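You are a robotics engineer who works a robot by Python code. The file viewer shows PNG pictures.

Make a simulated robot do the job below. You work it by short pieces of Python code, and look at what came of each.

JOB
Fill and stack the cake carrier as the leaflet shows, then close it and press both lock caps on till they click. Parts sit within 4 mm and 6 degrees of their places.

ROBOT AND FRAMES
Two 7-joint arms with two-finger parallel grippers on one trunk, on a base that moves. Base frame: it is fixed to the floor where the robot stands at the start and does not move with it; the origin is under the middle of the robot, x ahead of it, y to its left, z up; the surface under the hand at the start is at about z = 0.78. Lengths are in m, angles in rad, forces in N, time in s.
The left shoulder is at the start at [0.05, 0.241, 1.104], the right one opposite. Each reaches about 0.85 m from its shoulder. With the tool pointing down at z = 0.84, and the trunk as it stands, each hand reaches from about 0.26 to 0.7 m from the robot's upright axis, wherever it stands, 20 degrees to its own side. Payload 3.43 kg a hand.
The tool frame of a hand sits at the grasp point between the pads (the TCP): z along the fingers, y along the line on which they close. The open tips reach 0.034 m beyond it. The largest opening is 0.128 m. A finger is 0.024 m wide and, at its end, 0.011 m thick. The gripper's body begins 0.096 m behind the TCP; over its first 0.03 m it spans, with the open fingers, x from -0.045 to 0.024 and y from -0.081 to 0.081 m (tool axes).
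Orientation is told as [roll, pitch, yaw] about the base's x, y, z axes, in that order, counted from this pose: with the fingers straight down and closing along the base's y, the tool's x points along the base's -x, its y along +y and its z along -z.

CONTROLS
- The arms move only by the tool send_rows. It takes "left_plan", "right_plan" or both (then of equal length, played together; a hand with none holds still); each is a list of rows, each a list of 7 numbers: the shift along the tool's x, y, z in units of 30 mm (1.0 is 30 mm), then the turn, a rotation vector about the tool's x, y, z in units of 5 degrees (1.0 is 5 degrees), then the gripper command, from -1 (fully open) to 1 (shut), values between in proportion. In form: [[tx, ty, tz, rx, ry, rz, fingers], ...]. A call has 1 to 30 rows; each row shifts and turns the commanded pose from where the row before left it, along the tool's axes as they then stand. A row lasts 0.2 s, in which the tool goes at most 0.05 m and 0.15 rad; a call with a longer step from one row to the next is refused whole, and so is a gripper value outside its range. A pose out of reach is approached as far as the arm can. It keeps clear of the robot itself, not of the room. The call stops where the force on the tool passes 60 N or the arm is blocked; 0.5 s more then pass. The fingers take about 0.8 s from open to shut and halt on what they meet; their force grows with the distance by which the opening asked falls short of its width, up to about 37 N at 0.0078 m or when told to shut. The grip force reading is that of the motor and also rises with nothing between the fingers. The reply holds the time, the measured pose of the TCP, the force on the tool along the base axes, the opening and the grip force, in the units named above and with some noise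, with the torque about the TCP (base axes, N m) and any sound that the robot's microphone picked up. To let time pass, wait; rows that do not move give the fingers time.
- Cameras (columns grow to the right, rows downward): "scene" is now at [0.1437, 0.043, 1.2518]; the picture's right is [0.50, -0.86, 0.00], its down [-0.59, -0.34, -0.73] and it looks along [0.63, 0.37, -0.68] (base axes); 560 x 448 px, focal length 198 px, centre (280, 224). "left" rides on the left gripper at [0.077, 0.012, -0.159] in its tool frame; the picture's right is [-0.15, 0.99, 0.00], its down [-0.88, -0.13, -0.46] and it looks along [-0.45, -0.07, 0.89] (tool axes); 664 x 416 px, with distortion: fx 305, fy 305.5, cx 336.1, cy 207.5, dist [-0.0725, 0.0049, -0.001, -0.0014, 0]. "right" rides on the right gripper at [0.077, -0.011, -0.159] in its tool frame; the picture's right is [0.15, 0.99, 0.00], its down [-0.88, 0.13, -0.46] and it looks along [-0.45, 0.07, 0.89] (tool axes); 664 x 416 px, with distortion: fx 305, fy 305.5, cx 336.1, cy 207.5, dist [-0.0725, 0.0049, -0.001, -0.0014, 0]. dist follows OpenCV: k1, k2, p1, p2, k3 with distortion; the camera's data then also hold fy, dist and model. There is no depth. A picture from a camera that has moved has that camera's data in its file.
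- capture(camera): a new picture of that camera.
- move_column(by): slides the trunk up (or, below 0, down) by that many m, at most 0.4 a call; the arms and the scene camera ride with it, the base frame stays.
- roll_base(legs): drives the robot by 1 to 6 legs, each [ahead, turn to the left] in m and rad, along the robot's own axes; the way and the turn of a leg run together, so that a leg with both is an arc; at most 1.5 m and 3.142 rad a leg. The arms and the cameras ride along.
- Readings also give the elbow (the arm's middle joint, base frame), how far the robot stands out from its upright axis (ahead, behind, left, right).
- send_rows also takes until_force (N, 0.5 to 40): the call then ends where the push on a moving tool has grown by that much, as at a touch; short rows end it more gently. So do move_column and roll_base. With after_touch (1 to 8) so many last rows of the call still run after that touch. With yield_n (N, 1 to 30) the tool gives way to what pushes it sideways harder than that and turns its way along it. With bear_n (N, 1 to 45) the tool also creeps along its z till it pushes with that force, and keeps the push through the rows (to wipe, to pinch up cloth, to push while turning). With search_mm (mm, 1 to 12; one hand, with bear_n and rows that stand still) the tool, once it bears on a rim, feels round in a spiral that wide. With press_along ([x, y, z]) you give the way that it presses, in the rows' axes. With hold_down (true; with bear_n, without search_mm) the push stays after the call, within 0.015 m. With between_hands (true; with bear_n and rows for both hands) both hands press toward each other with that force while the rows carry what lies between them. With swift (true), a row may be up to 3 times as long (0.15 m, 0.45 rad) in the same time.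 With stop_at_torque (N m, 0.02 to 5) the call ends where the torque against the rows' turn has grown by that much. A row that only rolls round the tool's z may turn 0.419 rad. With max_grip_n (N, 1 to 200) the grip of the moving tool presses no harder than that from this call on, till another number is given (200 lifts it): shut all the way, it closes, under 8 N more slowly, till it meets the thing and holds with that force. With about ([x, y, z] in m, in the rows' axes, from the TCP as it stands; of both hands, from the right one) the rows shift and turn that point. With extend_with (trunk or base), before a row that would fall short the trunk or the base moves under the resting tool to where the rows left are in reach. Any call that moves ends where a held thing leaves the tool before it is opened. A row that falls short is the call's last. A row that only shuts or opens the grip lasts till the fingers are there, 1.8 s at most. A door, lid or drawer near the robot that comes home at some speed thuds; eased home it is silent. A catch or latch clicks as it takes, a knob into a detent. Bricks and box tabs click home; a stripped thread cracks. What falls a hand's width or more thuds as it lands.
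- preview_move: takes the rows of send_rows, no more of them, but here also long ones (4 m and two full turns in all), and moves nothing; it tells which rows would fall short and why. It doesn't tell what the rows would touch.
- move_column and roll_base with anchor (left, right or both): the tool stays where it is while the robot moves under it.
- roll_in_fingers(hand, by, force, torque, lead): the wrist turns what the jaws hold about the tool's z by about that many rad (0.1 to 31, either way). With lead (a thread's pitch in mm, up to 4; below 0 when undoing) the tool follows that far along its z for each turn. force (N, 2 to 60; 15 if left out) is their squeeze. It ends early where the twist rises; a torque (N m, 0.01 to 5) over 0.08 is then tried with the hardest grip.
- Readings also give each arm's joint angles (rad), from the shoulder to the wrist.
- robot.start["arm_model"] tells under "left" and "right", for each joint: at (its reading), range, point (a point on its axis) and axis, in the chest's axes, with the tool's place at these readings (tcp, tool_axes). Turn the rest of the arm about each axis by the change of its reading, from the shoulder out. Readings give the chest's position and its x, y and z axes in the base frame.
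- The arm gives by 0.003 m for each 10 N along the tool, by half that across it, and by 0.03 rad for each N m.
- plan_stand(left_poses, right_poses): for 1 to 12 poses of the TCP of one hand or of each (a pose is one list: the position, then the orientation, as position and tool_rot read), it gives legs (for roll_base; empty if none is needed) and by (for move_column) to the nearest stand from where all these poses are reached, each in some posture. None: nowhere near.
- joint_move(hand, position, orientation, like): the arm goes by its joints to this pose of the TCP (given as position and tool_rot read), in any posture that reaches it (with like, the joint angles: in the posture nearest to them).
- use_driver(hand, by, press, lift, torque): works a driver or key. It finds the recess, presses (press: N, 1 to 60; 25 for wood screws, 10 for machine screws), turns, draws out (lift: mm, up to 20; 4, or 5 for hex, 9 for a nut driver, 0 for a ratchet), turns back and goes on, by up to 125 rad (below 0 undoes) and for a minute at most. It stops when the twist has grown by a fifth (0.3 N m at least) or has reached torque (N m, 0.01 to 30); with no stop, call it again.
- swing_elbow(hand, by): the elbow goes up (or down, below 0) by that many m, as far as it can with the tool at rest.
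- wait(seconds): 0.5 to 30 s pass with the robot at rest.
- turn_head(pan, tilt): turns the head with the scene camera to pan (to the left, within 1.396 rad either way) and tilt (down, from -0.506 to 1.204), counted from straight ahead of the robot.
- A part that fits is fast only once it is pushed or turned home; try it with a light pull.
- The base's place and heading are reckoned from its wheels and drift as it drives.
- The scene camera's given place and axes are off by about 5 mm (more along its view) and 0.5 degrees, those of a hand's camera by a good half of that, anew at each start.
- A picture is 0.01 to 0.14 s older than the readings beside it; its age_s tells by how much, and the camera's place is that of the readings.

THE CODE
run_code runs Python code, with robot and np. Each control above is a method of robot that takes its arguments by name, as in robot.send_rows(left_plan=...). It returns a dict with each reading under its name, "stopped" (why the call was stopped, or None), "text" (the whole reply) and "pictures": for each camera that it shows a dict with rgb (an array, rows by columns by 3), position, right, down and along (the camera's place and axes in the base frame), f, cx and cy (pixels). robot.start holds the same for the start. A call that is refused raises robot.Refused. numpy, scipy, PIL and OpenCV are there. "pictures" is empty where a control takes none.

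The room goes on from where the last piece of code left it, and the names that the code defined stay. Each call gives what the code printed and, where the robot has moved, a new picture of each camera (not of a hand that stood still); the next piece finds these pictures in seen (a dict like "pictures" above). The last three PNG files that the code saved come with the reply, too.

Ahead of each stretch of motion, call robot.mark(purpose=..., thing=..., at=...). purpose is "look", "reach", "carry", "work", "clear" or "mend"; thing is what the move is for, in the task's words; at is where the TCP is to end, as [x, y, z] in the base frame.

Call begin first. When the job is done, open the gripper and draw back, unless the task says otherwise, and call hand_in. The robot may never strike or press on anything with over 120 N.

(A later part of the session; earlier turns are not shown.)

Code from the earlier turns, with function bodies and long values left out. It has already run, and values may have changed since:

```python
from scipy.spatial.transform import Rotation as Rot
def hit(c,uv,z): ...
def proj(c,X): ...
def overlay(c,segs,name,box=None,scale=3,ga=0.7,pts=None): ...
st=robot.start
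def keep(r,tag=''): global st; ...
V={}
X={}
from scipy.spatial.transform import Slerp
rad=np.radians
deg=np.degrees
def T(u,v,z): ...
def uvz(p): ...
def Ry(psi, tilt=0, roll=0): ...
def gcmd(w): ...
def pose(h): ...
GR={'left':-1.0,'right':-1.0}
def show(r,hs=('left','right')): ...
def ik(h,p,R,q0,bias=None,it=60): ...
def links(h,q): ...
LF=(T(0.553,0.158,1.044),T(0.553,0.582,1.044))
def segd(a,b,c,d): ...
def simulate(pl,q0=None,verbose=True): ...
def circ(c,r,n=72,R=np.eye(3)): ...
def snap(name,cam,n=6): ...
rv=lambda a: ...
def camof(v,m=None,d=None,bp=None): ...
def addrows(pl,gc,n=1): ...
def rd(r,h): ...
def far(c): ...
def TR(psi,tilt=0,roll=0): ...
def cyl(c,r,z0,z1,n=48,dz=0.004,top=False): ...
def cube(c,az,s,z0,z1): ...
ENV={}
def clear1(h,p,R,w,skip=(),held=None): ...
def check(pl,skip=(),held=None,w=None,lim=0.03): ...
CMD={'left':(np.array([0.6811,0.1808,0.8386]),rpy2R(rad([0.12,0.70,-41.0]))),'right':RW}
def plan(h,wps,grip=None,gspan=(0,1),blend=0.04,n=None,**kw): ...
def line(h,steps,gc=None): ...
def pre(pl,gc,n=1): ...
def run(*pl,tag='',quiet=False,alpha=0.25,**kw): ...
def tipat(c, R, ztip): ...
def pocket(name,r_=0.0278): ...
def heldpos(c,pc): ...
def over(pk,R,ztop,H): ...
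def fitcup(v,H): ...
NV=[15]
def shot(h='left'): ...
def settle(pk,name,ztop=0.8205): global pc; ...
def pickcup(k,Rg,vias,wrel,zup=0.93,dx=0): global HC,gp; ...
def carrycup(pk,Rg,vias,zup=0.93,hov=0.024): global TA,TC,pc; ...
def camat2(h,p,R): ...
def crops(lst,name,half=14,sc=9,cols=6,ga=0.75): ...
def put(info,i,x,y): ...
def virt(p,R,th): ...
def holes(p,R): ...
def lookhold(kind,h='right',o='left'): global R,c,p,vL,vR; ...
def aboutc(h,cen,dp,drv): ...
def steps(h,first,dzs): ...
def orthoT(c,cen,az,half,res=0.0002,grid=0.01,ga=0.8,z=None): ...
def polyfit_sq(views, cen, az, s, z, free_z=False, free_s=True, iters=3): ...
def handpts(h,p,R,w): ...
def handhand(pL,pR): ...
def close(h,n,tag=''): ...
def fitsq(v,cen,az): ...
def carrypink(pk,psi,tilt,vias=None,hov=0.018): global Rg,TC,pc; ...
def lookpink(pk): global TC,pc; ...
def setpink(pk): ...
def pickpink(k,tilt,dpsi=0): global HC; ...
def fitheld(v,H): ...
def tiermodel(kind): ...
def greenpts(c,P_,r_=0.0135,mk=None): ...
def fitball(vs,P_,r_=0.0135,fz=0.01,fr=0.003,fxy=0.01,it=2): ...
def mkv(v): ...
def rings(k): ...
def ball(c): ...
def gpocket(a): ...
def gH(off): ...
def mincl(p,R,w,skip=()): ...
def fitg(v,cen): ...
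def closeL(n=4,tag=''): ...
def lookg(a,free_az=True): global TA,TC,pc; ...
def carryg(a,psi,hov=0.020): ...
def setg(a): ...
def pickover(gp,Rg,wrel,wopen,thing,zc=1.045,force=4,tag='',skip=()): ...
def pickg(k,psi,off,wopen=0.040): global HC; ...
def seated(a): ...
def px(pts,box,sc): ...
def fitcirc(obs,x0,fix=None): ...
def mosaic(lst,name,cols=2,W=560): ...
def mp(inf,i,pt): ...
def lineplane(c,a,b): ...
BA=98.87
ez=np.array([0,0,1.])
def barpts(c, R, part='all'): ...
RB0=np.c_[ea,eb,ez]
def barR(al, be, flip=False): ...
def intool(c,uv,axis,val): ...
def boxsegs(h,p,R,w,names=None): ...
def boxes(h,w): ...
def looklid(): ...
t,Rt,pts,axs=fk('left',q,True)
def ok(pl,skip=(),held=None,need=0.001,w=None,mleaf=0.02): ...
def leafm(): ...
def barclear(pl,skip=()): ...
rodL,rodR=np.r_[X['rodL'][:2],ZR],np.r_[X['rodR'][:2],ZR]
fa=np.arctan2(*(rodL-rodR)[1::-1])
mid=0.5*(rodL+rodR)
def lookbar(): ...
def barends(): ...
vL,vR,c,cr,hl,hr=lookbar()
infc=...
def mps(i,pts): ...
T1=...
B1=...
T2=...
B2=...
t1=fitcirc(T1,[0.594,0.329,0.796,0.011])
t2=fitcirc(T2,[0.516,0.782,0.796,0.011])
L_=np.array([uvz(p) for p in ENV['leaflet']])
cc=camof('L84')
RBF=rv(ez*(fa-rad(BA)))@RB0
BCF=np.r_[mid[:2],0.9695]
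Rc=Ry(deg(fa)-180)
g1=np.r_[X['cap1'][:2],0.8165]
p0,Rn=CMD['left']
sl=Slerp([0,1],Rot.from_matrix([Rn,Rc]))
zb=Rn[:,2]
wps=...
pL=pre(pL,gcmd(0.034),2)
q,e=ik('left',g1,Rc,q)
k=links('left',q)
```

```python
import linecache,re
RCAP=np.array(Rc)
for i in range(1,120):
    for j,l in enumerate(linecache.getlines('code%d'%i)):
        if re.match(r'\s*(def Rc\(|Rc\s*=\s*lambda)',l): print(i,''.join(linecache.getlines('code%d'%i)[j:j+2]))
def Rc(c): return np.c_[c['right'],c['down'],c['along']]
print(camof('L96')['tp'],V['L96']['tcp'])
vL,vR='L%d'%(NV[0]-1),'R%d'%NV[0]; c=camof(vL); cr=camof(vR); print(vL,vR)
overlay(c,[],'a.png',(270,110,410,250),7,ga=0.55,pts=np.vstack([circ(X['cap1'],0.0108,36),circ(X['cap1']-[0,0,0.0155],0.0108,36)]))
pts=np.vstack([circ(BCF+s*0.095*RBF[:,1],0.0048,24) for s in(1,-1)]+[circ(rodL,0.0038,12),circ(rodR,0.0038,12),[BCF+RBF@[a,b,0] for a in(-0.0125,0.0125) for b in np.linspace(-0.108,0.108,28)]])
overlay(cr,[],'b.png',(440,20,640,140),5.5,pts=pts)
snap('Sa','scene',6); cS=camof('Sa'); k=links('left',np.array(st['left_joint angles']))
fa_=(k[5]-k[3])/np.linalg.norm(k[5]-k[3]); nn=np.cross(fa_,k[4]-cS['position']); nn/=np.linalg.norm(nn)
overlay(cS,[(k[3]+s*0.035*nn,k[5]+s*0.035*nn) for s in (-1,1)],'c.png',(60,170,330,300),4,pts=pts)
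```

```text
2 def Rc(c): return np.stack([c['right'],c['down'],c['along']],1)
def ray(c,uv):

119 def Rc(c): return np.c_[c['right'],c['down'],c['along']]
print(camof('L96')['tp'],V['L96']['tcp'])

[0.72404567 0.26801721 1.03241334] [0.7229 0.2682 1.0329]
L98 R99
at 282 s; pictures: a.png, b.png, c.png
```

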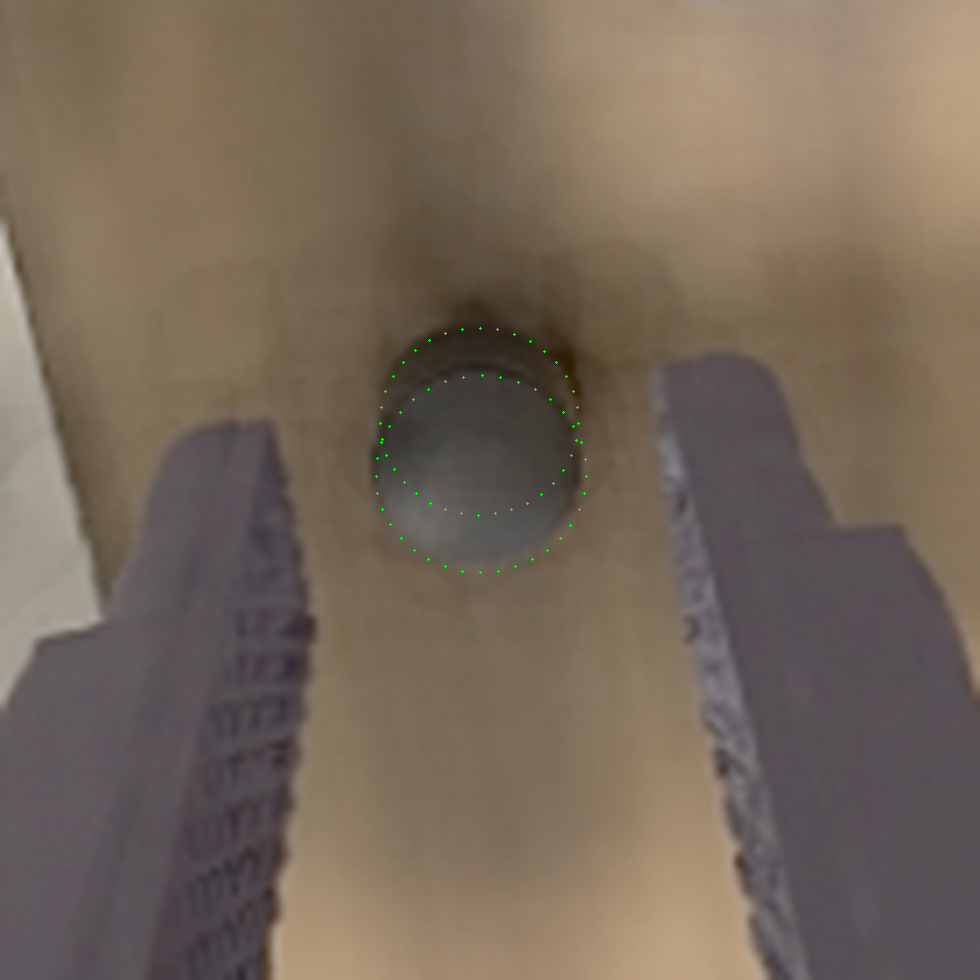

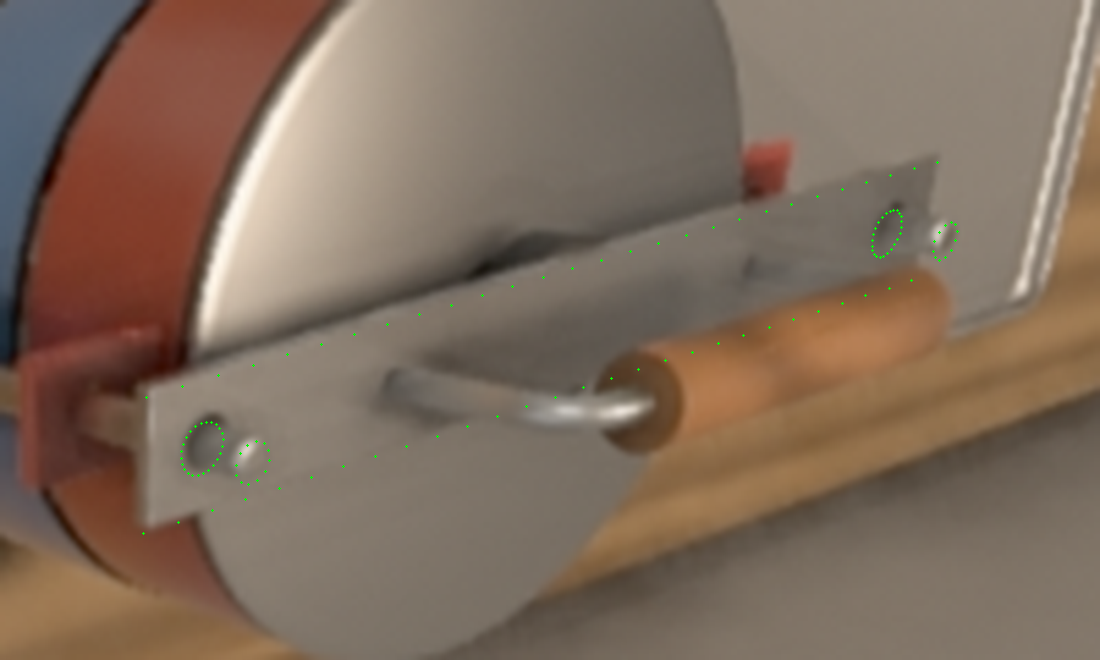

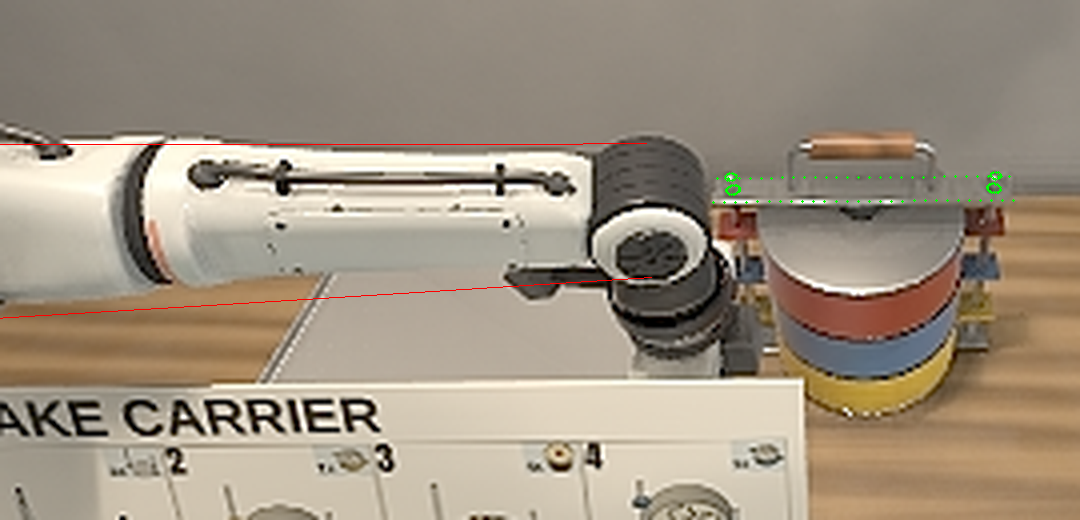

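```python
g1=np.array([0.5943,0.3298,0.8168]); d=g1-(CMD['left'][0]+0.5*(c['tp']-CMD['left'][0])); print(d)
pL=line('left',[d*0.35,d*0.35,d*0.2,d*0.1]); ok(pL,mleaf=0.01)
r=run(addrows(pL,1.0,2),tag='cap1grip',max_grip_n=200)
if st['left_gripper_force']<25: r=keep(robot.wait(seconds=0.5)); show(r,['left'])
leafm()
vL=shot('left'); c=camof(vL); print(vL,c['tp'])
overlay(c,[],'a.png',(290,135,390,235),10,ga=0.5,pts=np.vstack([circ(X['cap1'],0.0108,36),circ(X['cap1']-[0,0,0.0155],0.0108,36)]))
```

```text
[ 0.00011805 -0.00045339 -0.0208072 ]
clear: cap1 0.0072 tip+1@2, leaflet 0.0213 tip-1@4, lid 0.0234 body@4, stack 0.0240 body@4 | rows 4
arm-leaflet margin 0.016 q end [ 1.2   0.76 -1.67  1.82  1.21 -1.31 -0.24] ikerr 0.0000
left meas-cmd mm [-0.9 -0.1 -1.4] deg [ 0.03 -0.21 -0.14]
t=283.6 stopped=None
 left p=[0.5936, 0.3294, 0.8161] uvz=[0.6341 0.2425 0.8161] rpy=[  0.29   0.   -81.36] F=[-0.5, 0.1, 0.3] M=[0.01, 0.01, 0.01] w=0.0207 gf=36.9 elbow uvz=[0.544 0.518 1.137] q=[1.199, 0.763, -1.663, 1.829, 1.206, -1.309, -0.232]
 chest z 1.2257
 left_mean force: [-0.16, 0.51, -0.24]
 right_mean force: [0.51, 0.08, -0.02]
 left joints allow a turn about the tool's z of: [2.793, -3.316]
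axis-leaflet up 0.094 fore 0.062
L100 [0.59458445 0.3289475  0.81622693]
at 284 s; pictures: scene, left, a.png
```

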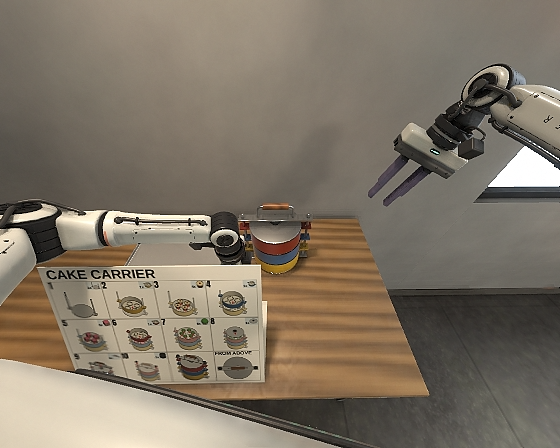

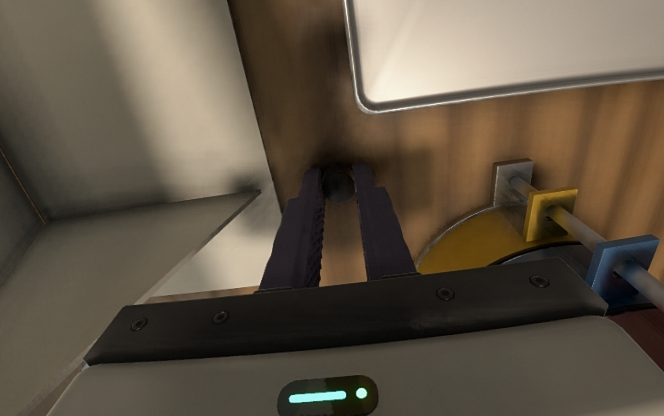

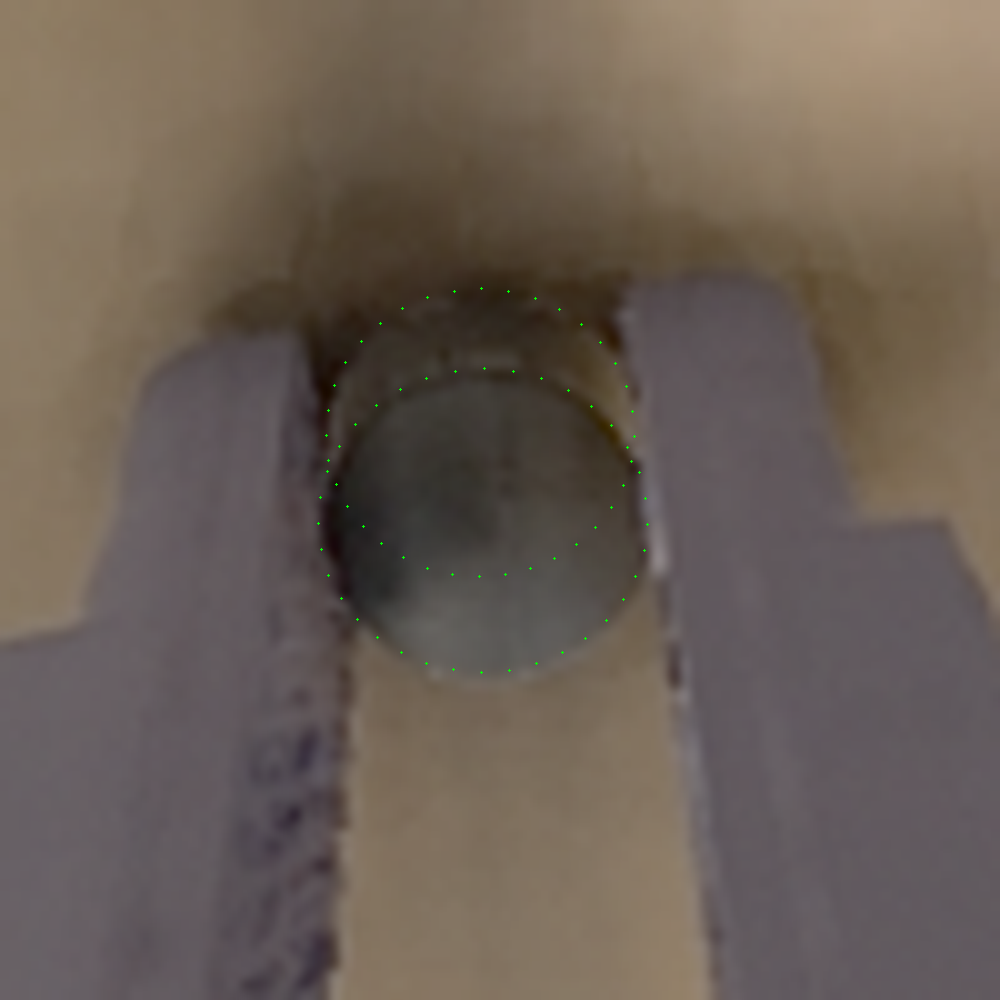

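```python
tc=fitcirc({vL:px([(484,372),(570,392),(630,452),(651,540),(625,615),(565,668),(490,688),(415,668),(355,612),(326,530),(345,452),(405,392)],(290,135),10)},[0.594,0.329,0.794,0.0108],fix={2:0.794})
HCAP=heldpos(c,np.r_[tc[:2],0.7785]); print(HCAP.round(4)); RCT=c['tR'].T  # cap bottom centre, and cap axes, in the tool frame
del ENV['cap1']
p0,Rn=CMD['left']; Rh=RCAP
hv=rodR+[0,0,0.004]-Rh@HCAP
wps=[(p0+[0.006,0,0.10],Rh),(T(0.655,0.235,1.045),Rh),(T(0.70,0.06,1.055),Rh),(np.r_[hv[:2],1.055],Rh),(hv,Rh)]
pL=plan('left',wps,blend=[0.03,0.05,0.04,0.015],acc=0.012)
ok(pL,held=(HCAP,0.011,0.0,0.018),mleaf=0.01,w=0.021); print(handhand(pL,dict(P=[CMD['right'][0]],R=[CMD['right'][1]])))
robot.mark(purpose='carry',thing='lock cap',at=[float(hv[0]),float(hv[1]),float(hv[2]-0.016)])
r=run(pL,tag='cap1carry')
def lookcap(rod,sc=True):
    vL=shot('left'); vR=shot('right'); c=camof(vL); cr=camof(vR); cb=c['tp']+c['tR']@HCAP; Rr=c['tR']@RCT
    print(vL,vR,'cap bottom - rod top mm',((cb-rod)*1000).round(1),'cap axis deg',deg(Rr[:2,2]).round(2))
    pts=np.vstack([circ(cb,0.0108,36,Rr),circ(cb+0.0155*Rr[:,2],0.0108,36,Rr),circ(rod,0.0038,12),circ(rod-[0,0,0.0125],0.0048,16),[BCF+RBF@[a,b,0] for a in(-0.0125,0.0125) for b in np.linspace(-0.108,0.108,55)],[BCF+RBF@[a,b,0] for a in np.linspace(-0.0125,0.0125,8) for b in (-0.108,0.108)]])
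    overlay(c,[],'a.png',(290,125,390,225),10,ga=0.6,pts=pts)
    u=proj(cr,rod)[0].astype(int); bx=(u[0]-40,u[1]-32,u[0]+45,u[1]+32)
    overlay(cr,[],'b.png',bx,12,ga=0.6,pts=pts)
    if sc:
        snap('Sb','scene',8); cS=camof('Sb'); u=proj(cS,rod)[0].astype(int); overlay(cS,[],'c.png',(u[0]-18,u[1]-20,u[0]+18,u[1]+14),24,ga=0.7,pts=pts)
    return c,cr,cb
c,cr,cb=lookcap(rodR)
```

```text
[0.5949 0.329  0.794  0.011 ] rms 0.24 mm
[-0.0001  0.0001  0.0377]
clear: rodR 0.0040 held@15, bar 0.0167 held@15, leaflet 0.0182 body@4, lid 0.0225 body@2, stack 0.0232 body@2, handle 0.0283 tip+1@12 | rows 15
arm-leaflet margin 0.019 q end [ 1.6   0.   -1.49  0.83  1.54 -1.65 -0.52] ikerr 0.0000
hand-hand 0.106
0.1059198374591606
left meas-cmd mm [ 0.  -0.9 -0.2] deg [-0.17 -0.03  0.32]
t=287.0 stopped=None
 left p=[0.7464, 0.1433, 1.0237] uvz=[0.7591 0.0367 1.0237] rpy=[  0.    -0.17 -80.84] F=[0.0, 0.0, 0.2] M=[0.0, 0.03, 0.01] w=0.0207 gf=36.8 elbow uvz=[0.59  0.284 1.234] q=[1.599, -0.002, -1.48, 0.831, 1.532, -1.655, -0.52]
 chest z 1.2246
 left joints allow a turn about the tool's z of: [2.443, -3.491]
L101 R102 cap bottom - rod top mm [ 0.5 -0.5  3.3] cap axis deg [0.29 0.21]
at 287 s; pictures: scene, left, a.png, b.png, c.png
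```

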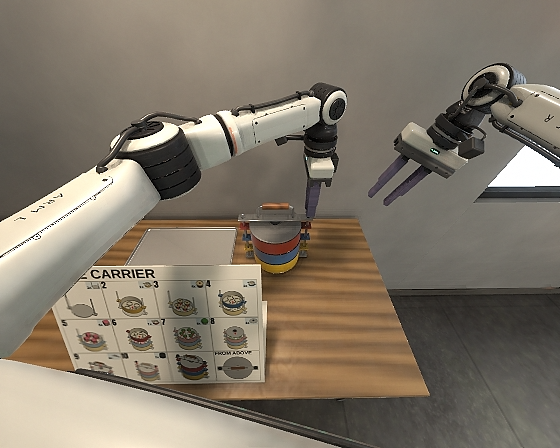

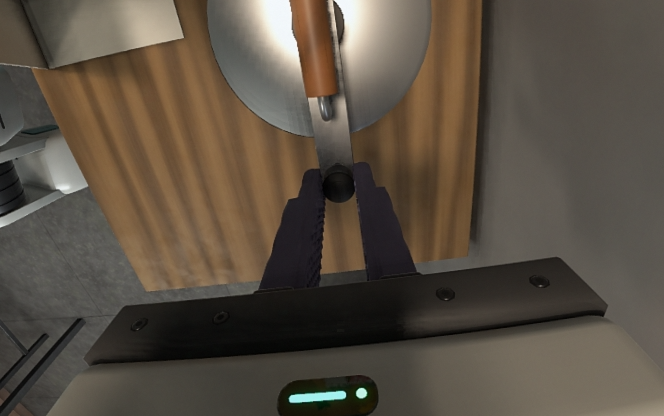

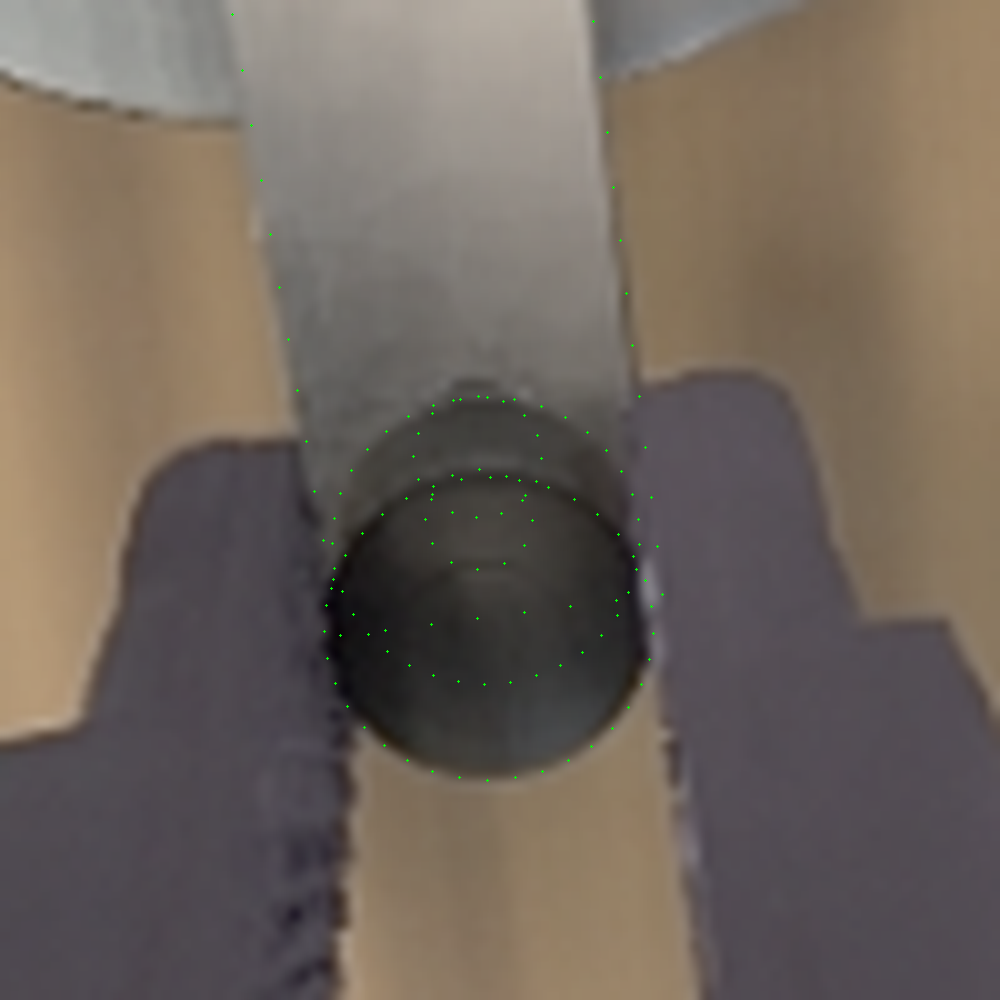

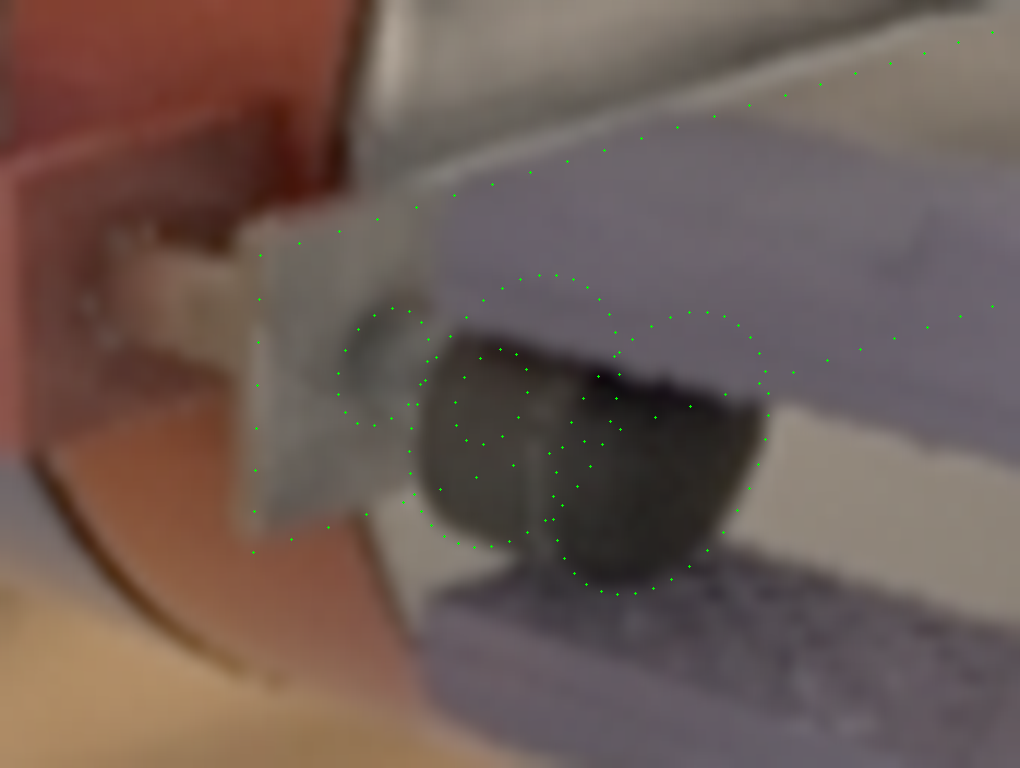

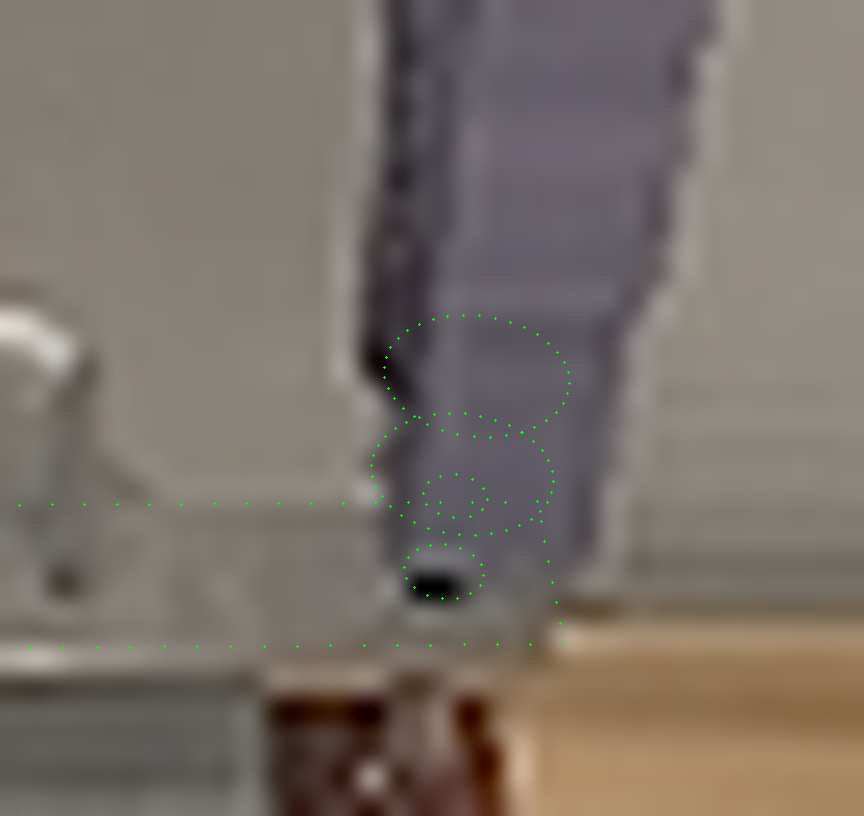

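```python
r=run(line('left',[[-0.0007,0.0007,-0.001]]+[[0,0,-0.002]]*8),tag='cap1set',until_force=5)
print(r['text'][-400:])
c,cr,cb=lookcap(rodR,sc=False)
```

```text
left meas-cmd mm [ 0.5 -0.3  0. ] deg [-0.13 -0.02  0.24]
t=289.4 stopped=stopped in row 9 (left hand): the force on the tool changed by as much as was asked; the commanded pose now lies on the row's line, as far along as the tool got
 left p=[0.7462, 0.1444, 1.0102] uvz=[0.7591 0.0378 1.0102] rpy=[  0.    -0.17 -80.84] F=[-0.5, -0.3, 0.1] M=[0.01, 0.01, 0.03] w=0.0207 gf=37.8 elbow uvz=[0.591 0.285 1.229] q=[1.574, 0.007, -1.485, 0.843, 1.517, -1.635, -0.517]
 chest z 1.2246
 left joints allow a turn about the tool's z of: [2.443, -3.491]
 stopped in row 9 (left hand): the force on the tool changed by as much as was asked; the commanded pose now lies on the row's line, as far along as the tool got
]
robot x, y, heading: [0.1696, 0.1623, -0.059]
stands out: [0.651, 0.28, 0.293, 0.443]
chest position: [0.1696, 0.1636, 1.2246]
chest axes: [[0.9982, -0.06, 0.0001], [0.06, 0.9982, 0.0], [-0.0001, 0.0, 1.0]]
head pan, tilt: [0.202, 0.798]
stopped in row 9 (left hand): the force on the tool changed by as much as was asked; the commanded pose now lies on the row's line, as far along as the tool got
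L103 R104 cap bottom - rod top mm [  0.4   0.4 -10.9] cap axis deg [0.26 0.18]
at 289 s; pictures: scene, left, a.png, b.png
```

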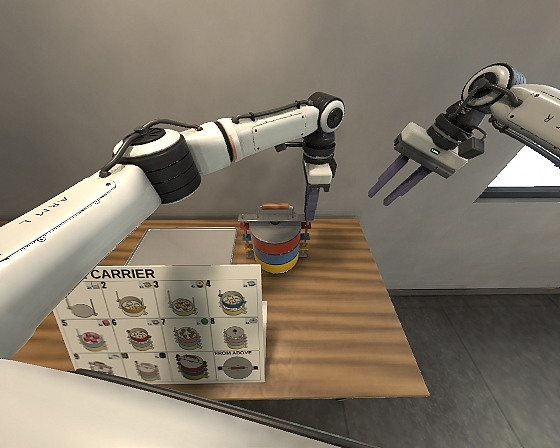

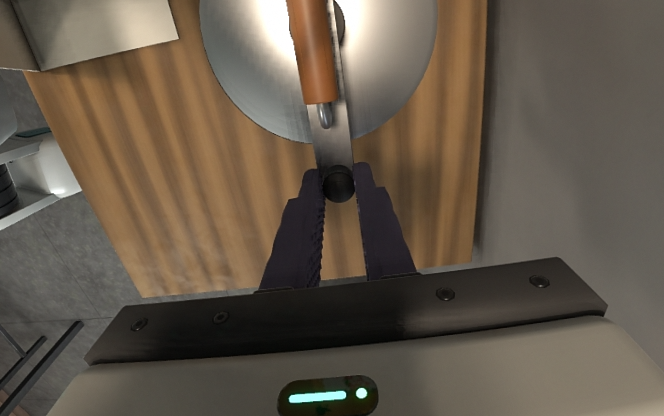

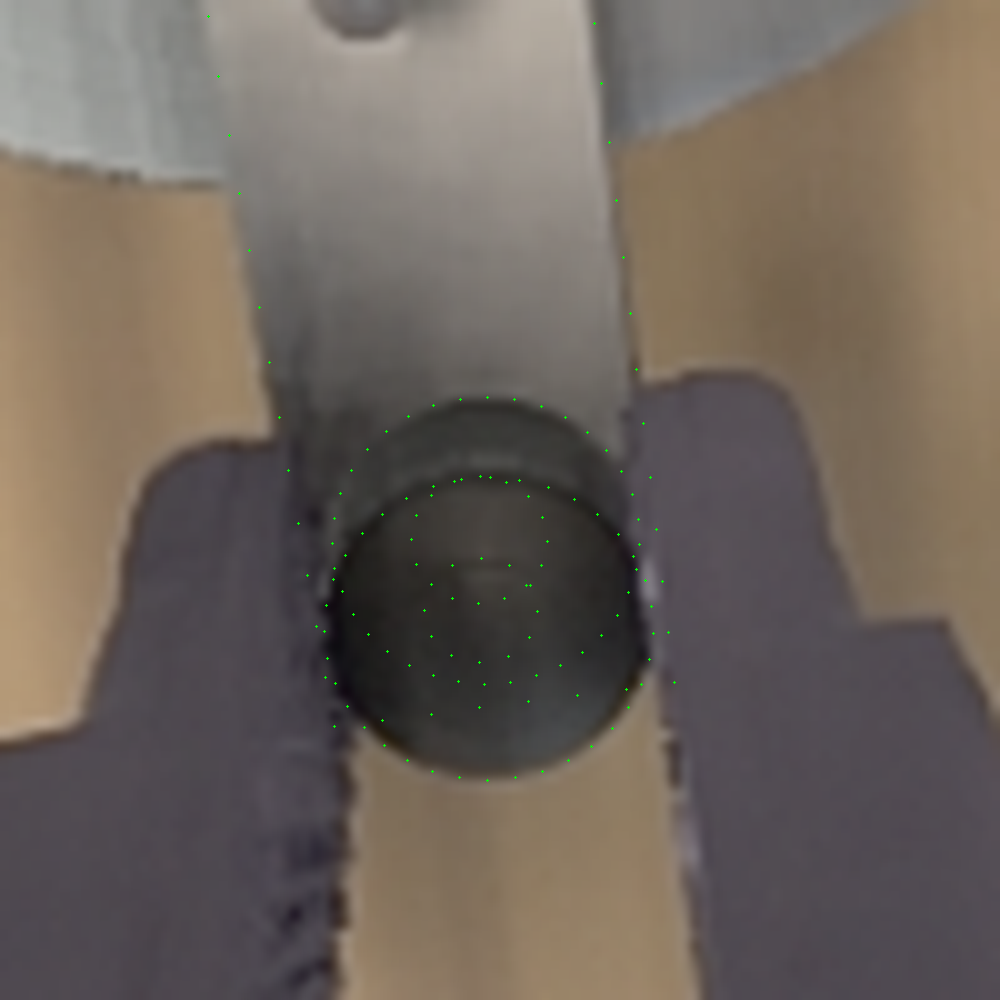

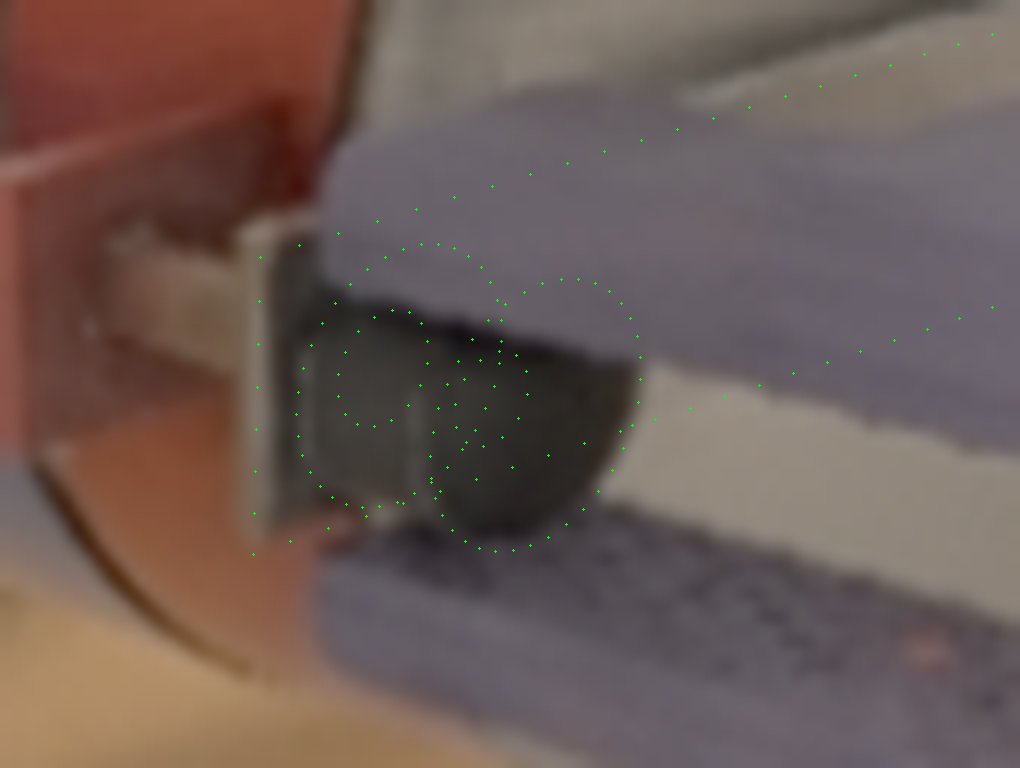

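```python
print([k for k in r.keys()])
robot.mark(purpose='work',thing='lock cap',at=[float(CMD['left'][0][0]),float(CMD['left'][0][1]),1.0085])
r=run(line('left',[[0,0,-0.0012]]*8),tag='cap1press',until_force=22)
print(r['text'])
c,cr,cb=lookcap(rodR,sc=False)
```

```text
['stopped', 'text', 'time', 'left_position', 'left_tool_rot', 'left_wrist_force', 'left_moment', 'left_grip_width', 'left_gripper_force', 'left_joint angles', 'left_elbow', 'right_position', 'right_tool_rot', 'right_wrist_force', 'right_moment', 'right_grip_width', 'right_gripper_force', 'right_joint angles', 'right_elbow', "left joints allow a turn about the tool's z of", 'trunk travel left (down, up)', 'robot x, y, heading', 'stands out', 'chest position', 'chest axes', 'head pan, tilt', 'stopped in row 9 (left hand)', 'pictures']
left meas-cmd mm [-1.  -1.3  8.4] deg [-0.08 -0.13  0.01]
t=291.2 stopped=None
 left p=[0.7448, 0.1433, 1.009] uvz=[0.7576 0.0369 1.009 ] rpy=[  0.11  -0.17 -81.02] F=[-1.4, -1.3, 14.9] M=[0.07, 0.04, -0.04] w=0.0207 gf=37.0 elbow uvz=[0.589 0.286 1.227] q=[1.569, 0.007, -1.484, 0.845, 1.511, -1.63, -0.518]
 chest z 1.2249
 left joints allow a turn about the tool's z of: [2.443, -3.491]
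 heard: snap
time: 291.2
left_position: [0.7448, 0.1433, 1.009]
left_tool_rot: [0.002, -0.003, -1.414]
left_wrist_force: [-1.4, -1.3, 14.9]
left_moment: [0.07, 0.04, -0.04]
left_grip_width: 0.0207
left_gripper_force: 37.0
left_joint angles: [1.569, 0.007, -1.484, 0.845, 1.511, -1.63, -0.518]
left_elbow: [0.5431, 0.366, 1.227]
right_position: [0.7678, -0.0435, 1.0704]
right_tool_rot: [0.354, 0.0, -0.209]
right_wrist_force: [0.4, -0.3, -0.4]
right_moment: [0.01, 0.01, 0.01]
right_grip_width: 0.0357
right_gripper_force: 0.1
right_joint angles: [1.62, 0.518, -1.424, 1.023, -1.344, 1.522, -2.471]
right_elbow: [0.4756, -0.2319, 1.2423]
left joints allow a turn about the tool's z of: [2.443, -3.491]
trunk travel left (down, up): [-0.396, 0.005]
robot x, y, heading: [0.1696, 0.1624, -0.059]
stands out: [0.649, 0.28, 0.293, 0.443]
chest position: [0.1701, 0.1643, 1.2249]
chest axes: [[0.9982, -0.0599, 0.0017], [0.0599, 0.9982, 0.0001], [-0.0017, 0.0, 1.0]]
head pan, tilt: [0.202, 0.798]
heard: snap
L105 R106 cap bottom - rod top mm [ -0.3  -0.7 -11.6] cap axis deg [0.08 0.22]
at 291 s; pictures: scene, a.png, b.png
```

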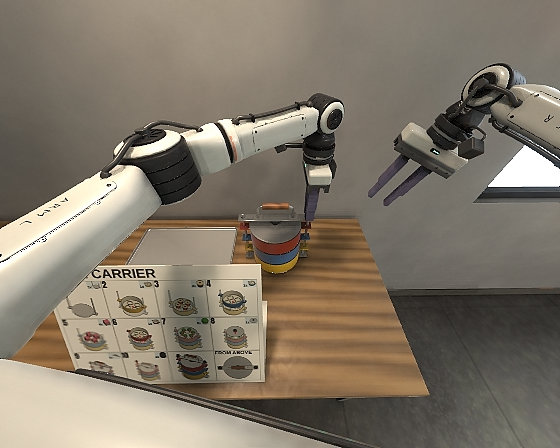

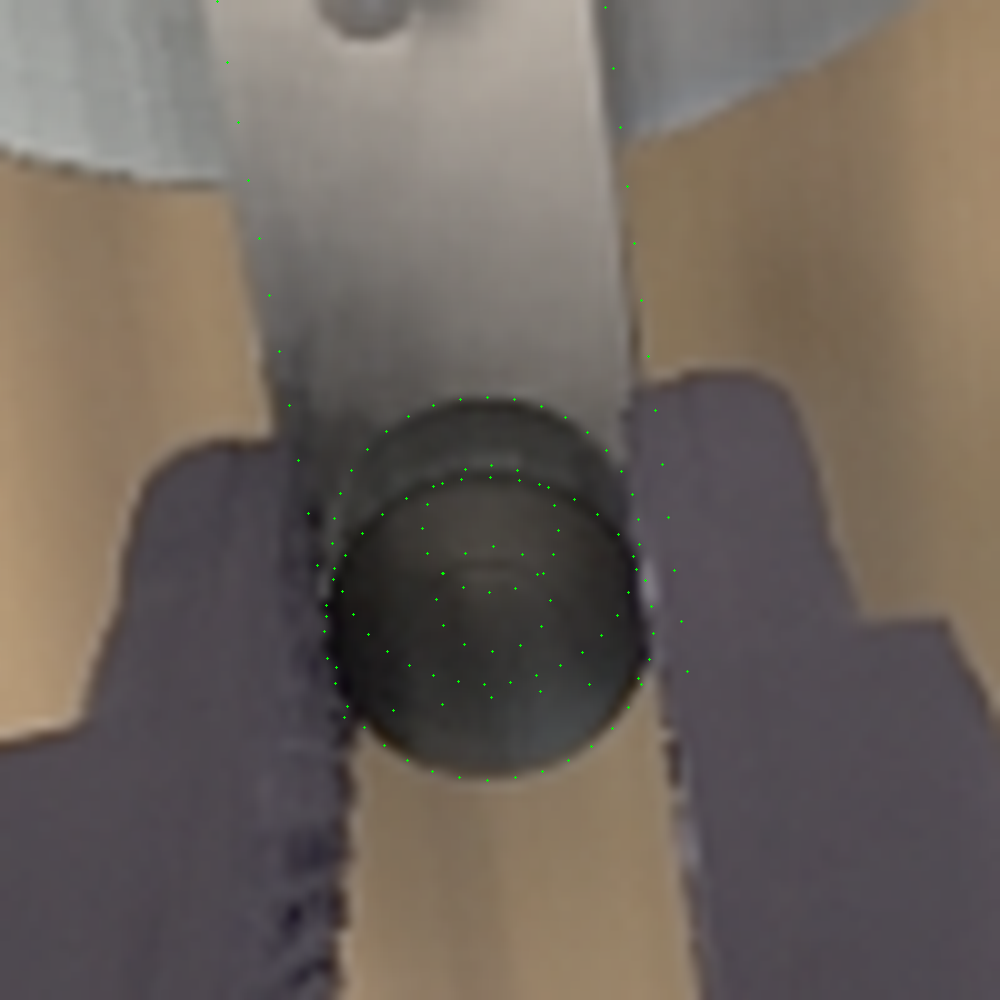

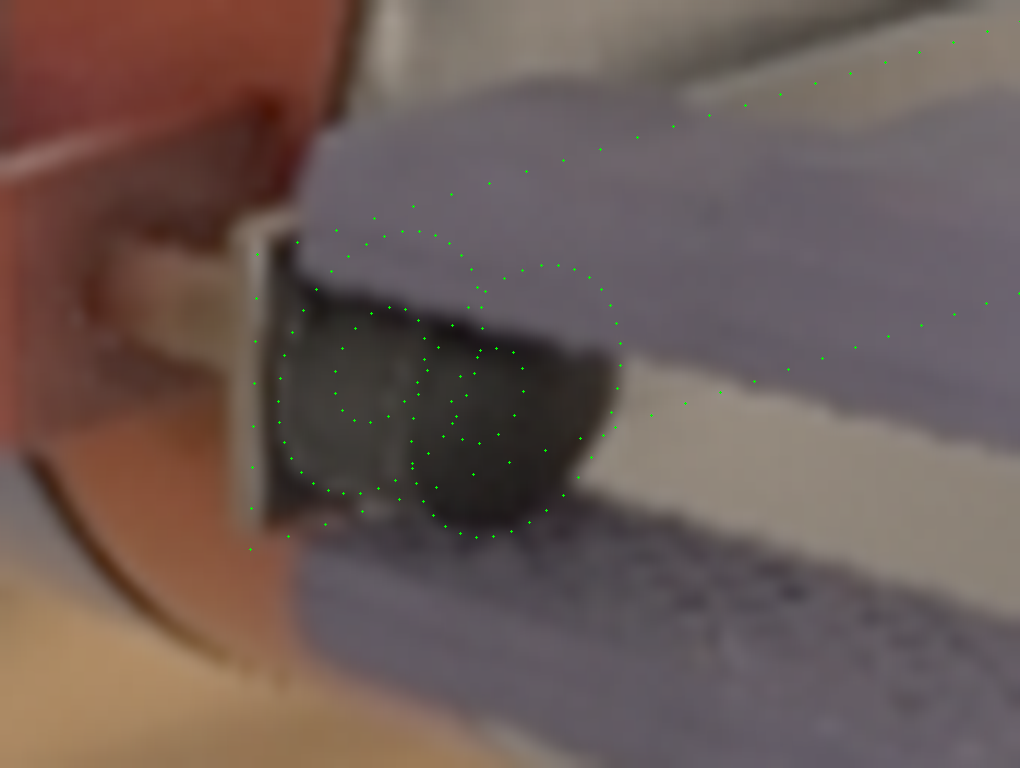

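```python
pm,_=pose('left'); CMD['left']=(pm-np.array([-0.001,-0.0013,0.0084]),CMD['left'][1])
r=run(line('left',[[-0.0002,-0.0002,0.003]]*2+[[0,0,0.0024],[0,0,0.0015]]+[[0,0,0]]*3),tag='cap1pull',alpha=0.0)
print([l for l in r['text'].split('\n') if 'heard' in l or 'mean' in l])
c,cr,cb=lookcap(rodR,sc=False)
```

```text
left meas-cmd mm [-0.5 -0.9 -1.5] deg [-0.08  0.02  0.01]
t=292.7 stopped=None
 left p=[0.7449, 0.1433, 1.009] uvz=[0.7577 0.0369 1.009 ] rpy=[  0.    -0.17 -81.02] F=[0.5, -2.6, -1.3] M=[-0.01, -0.09, -0.04] w=0.0207 gf=36.6 elbow uvz=[0.592 0.289 1.227] q=[1.569, 0.01, -1.48, 0.853, 1.51, -1.634, -0.513]
 chest z 1.2245
 left_mean force: [-0.15, -2.51, -1.68]
 right_mean force: [-0.13, 0.12, -0.22]
 left joints allow a turn about the tool's z of: [2.443, -3.491]
['left_mean force: [-0.15, -2.51, -1.68]', 'right_mean force: [-0.13, 0.12, -0.22]']
L107 R108 cap bottom - rod top mm [ -0.1  -0.7 -11.9] cap axis deg [0.22 0.23]
at 293 s; pictures: scene, a.png, b.png
```

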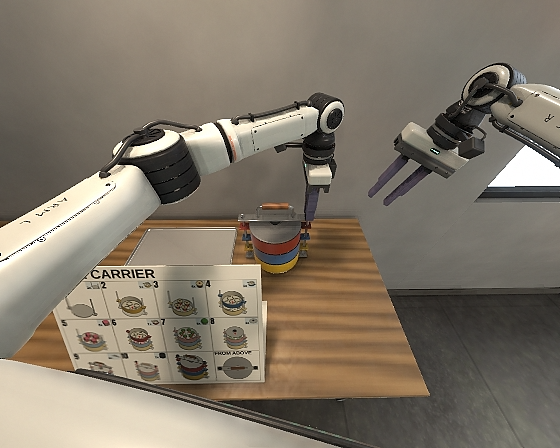

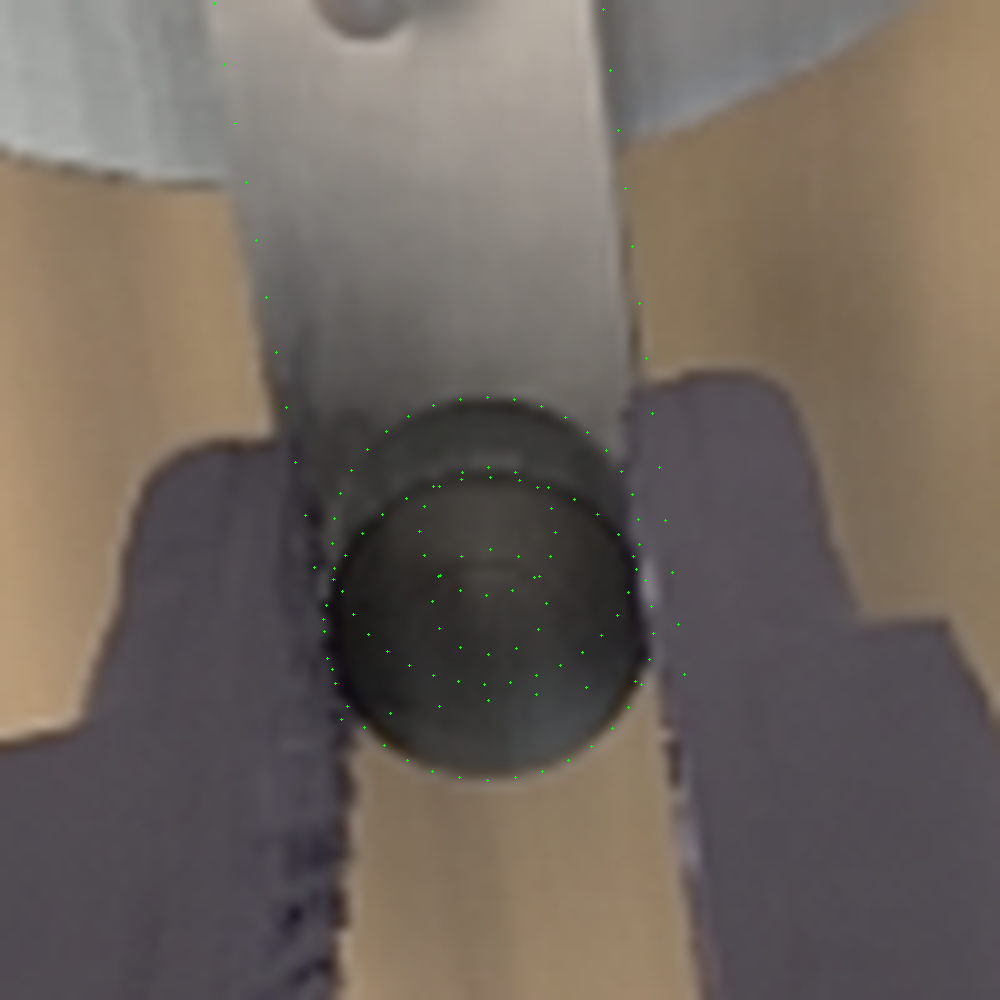

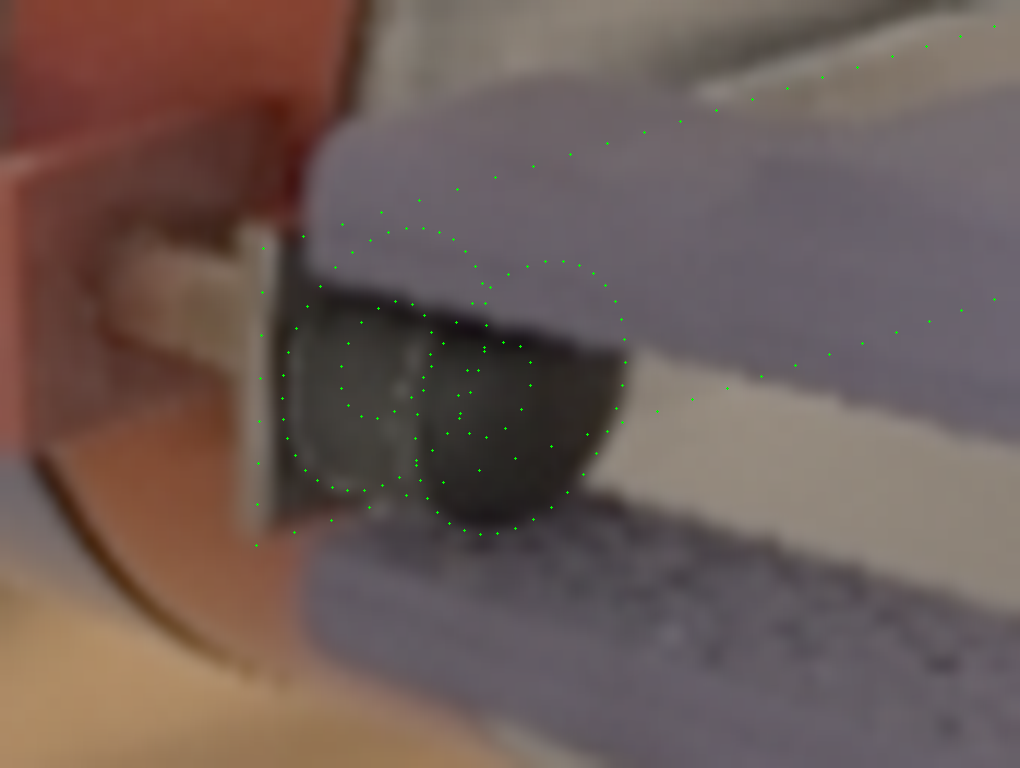

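```python
r=run(line('left',[[-0.0002,-0.0009,0.0009]]+[[0,0,0]]*3),tag='cap1pull2',alpha=0.0)
print([l for l in r['text'].split('\n') if 'heard' in l or 'mean' in l])
```

```text
left meas-cmd mm [-0.2 -0.1 -2.3] deg [0.08 0.1  0.18]
t=293.6 stopped=None
 left p=[0.745, 0.1432, 1.0091] uvz=[0.7577 0.0368 1.0091] rpy=[-6.000e-02  0.000e+00 -8.084e+01] F=[-2.3, 1.0, -7.1] M=[0.05, -0.05, -0.06] w=0.0207 gf=36.8 elbow uvz=[0.586 0.286 1.228] q=[1.571, 0.005, -1.48, 0.845, 1.51, -1.637, -0.515]
 chest z 1.2244
 left_mean force: [-1.55, 0.9, -6.34]
 right_mean force: [0.0, -0.03, 0.05]
 left joints allow a turn about the tool's z of: [2.443, -3.491]
['left_mean force: [-1.55, 0.9, -6.34]', 'right_mean force: [0.0, -0.03, 0.05]']
at 294 s; pictures: scene
```

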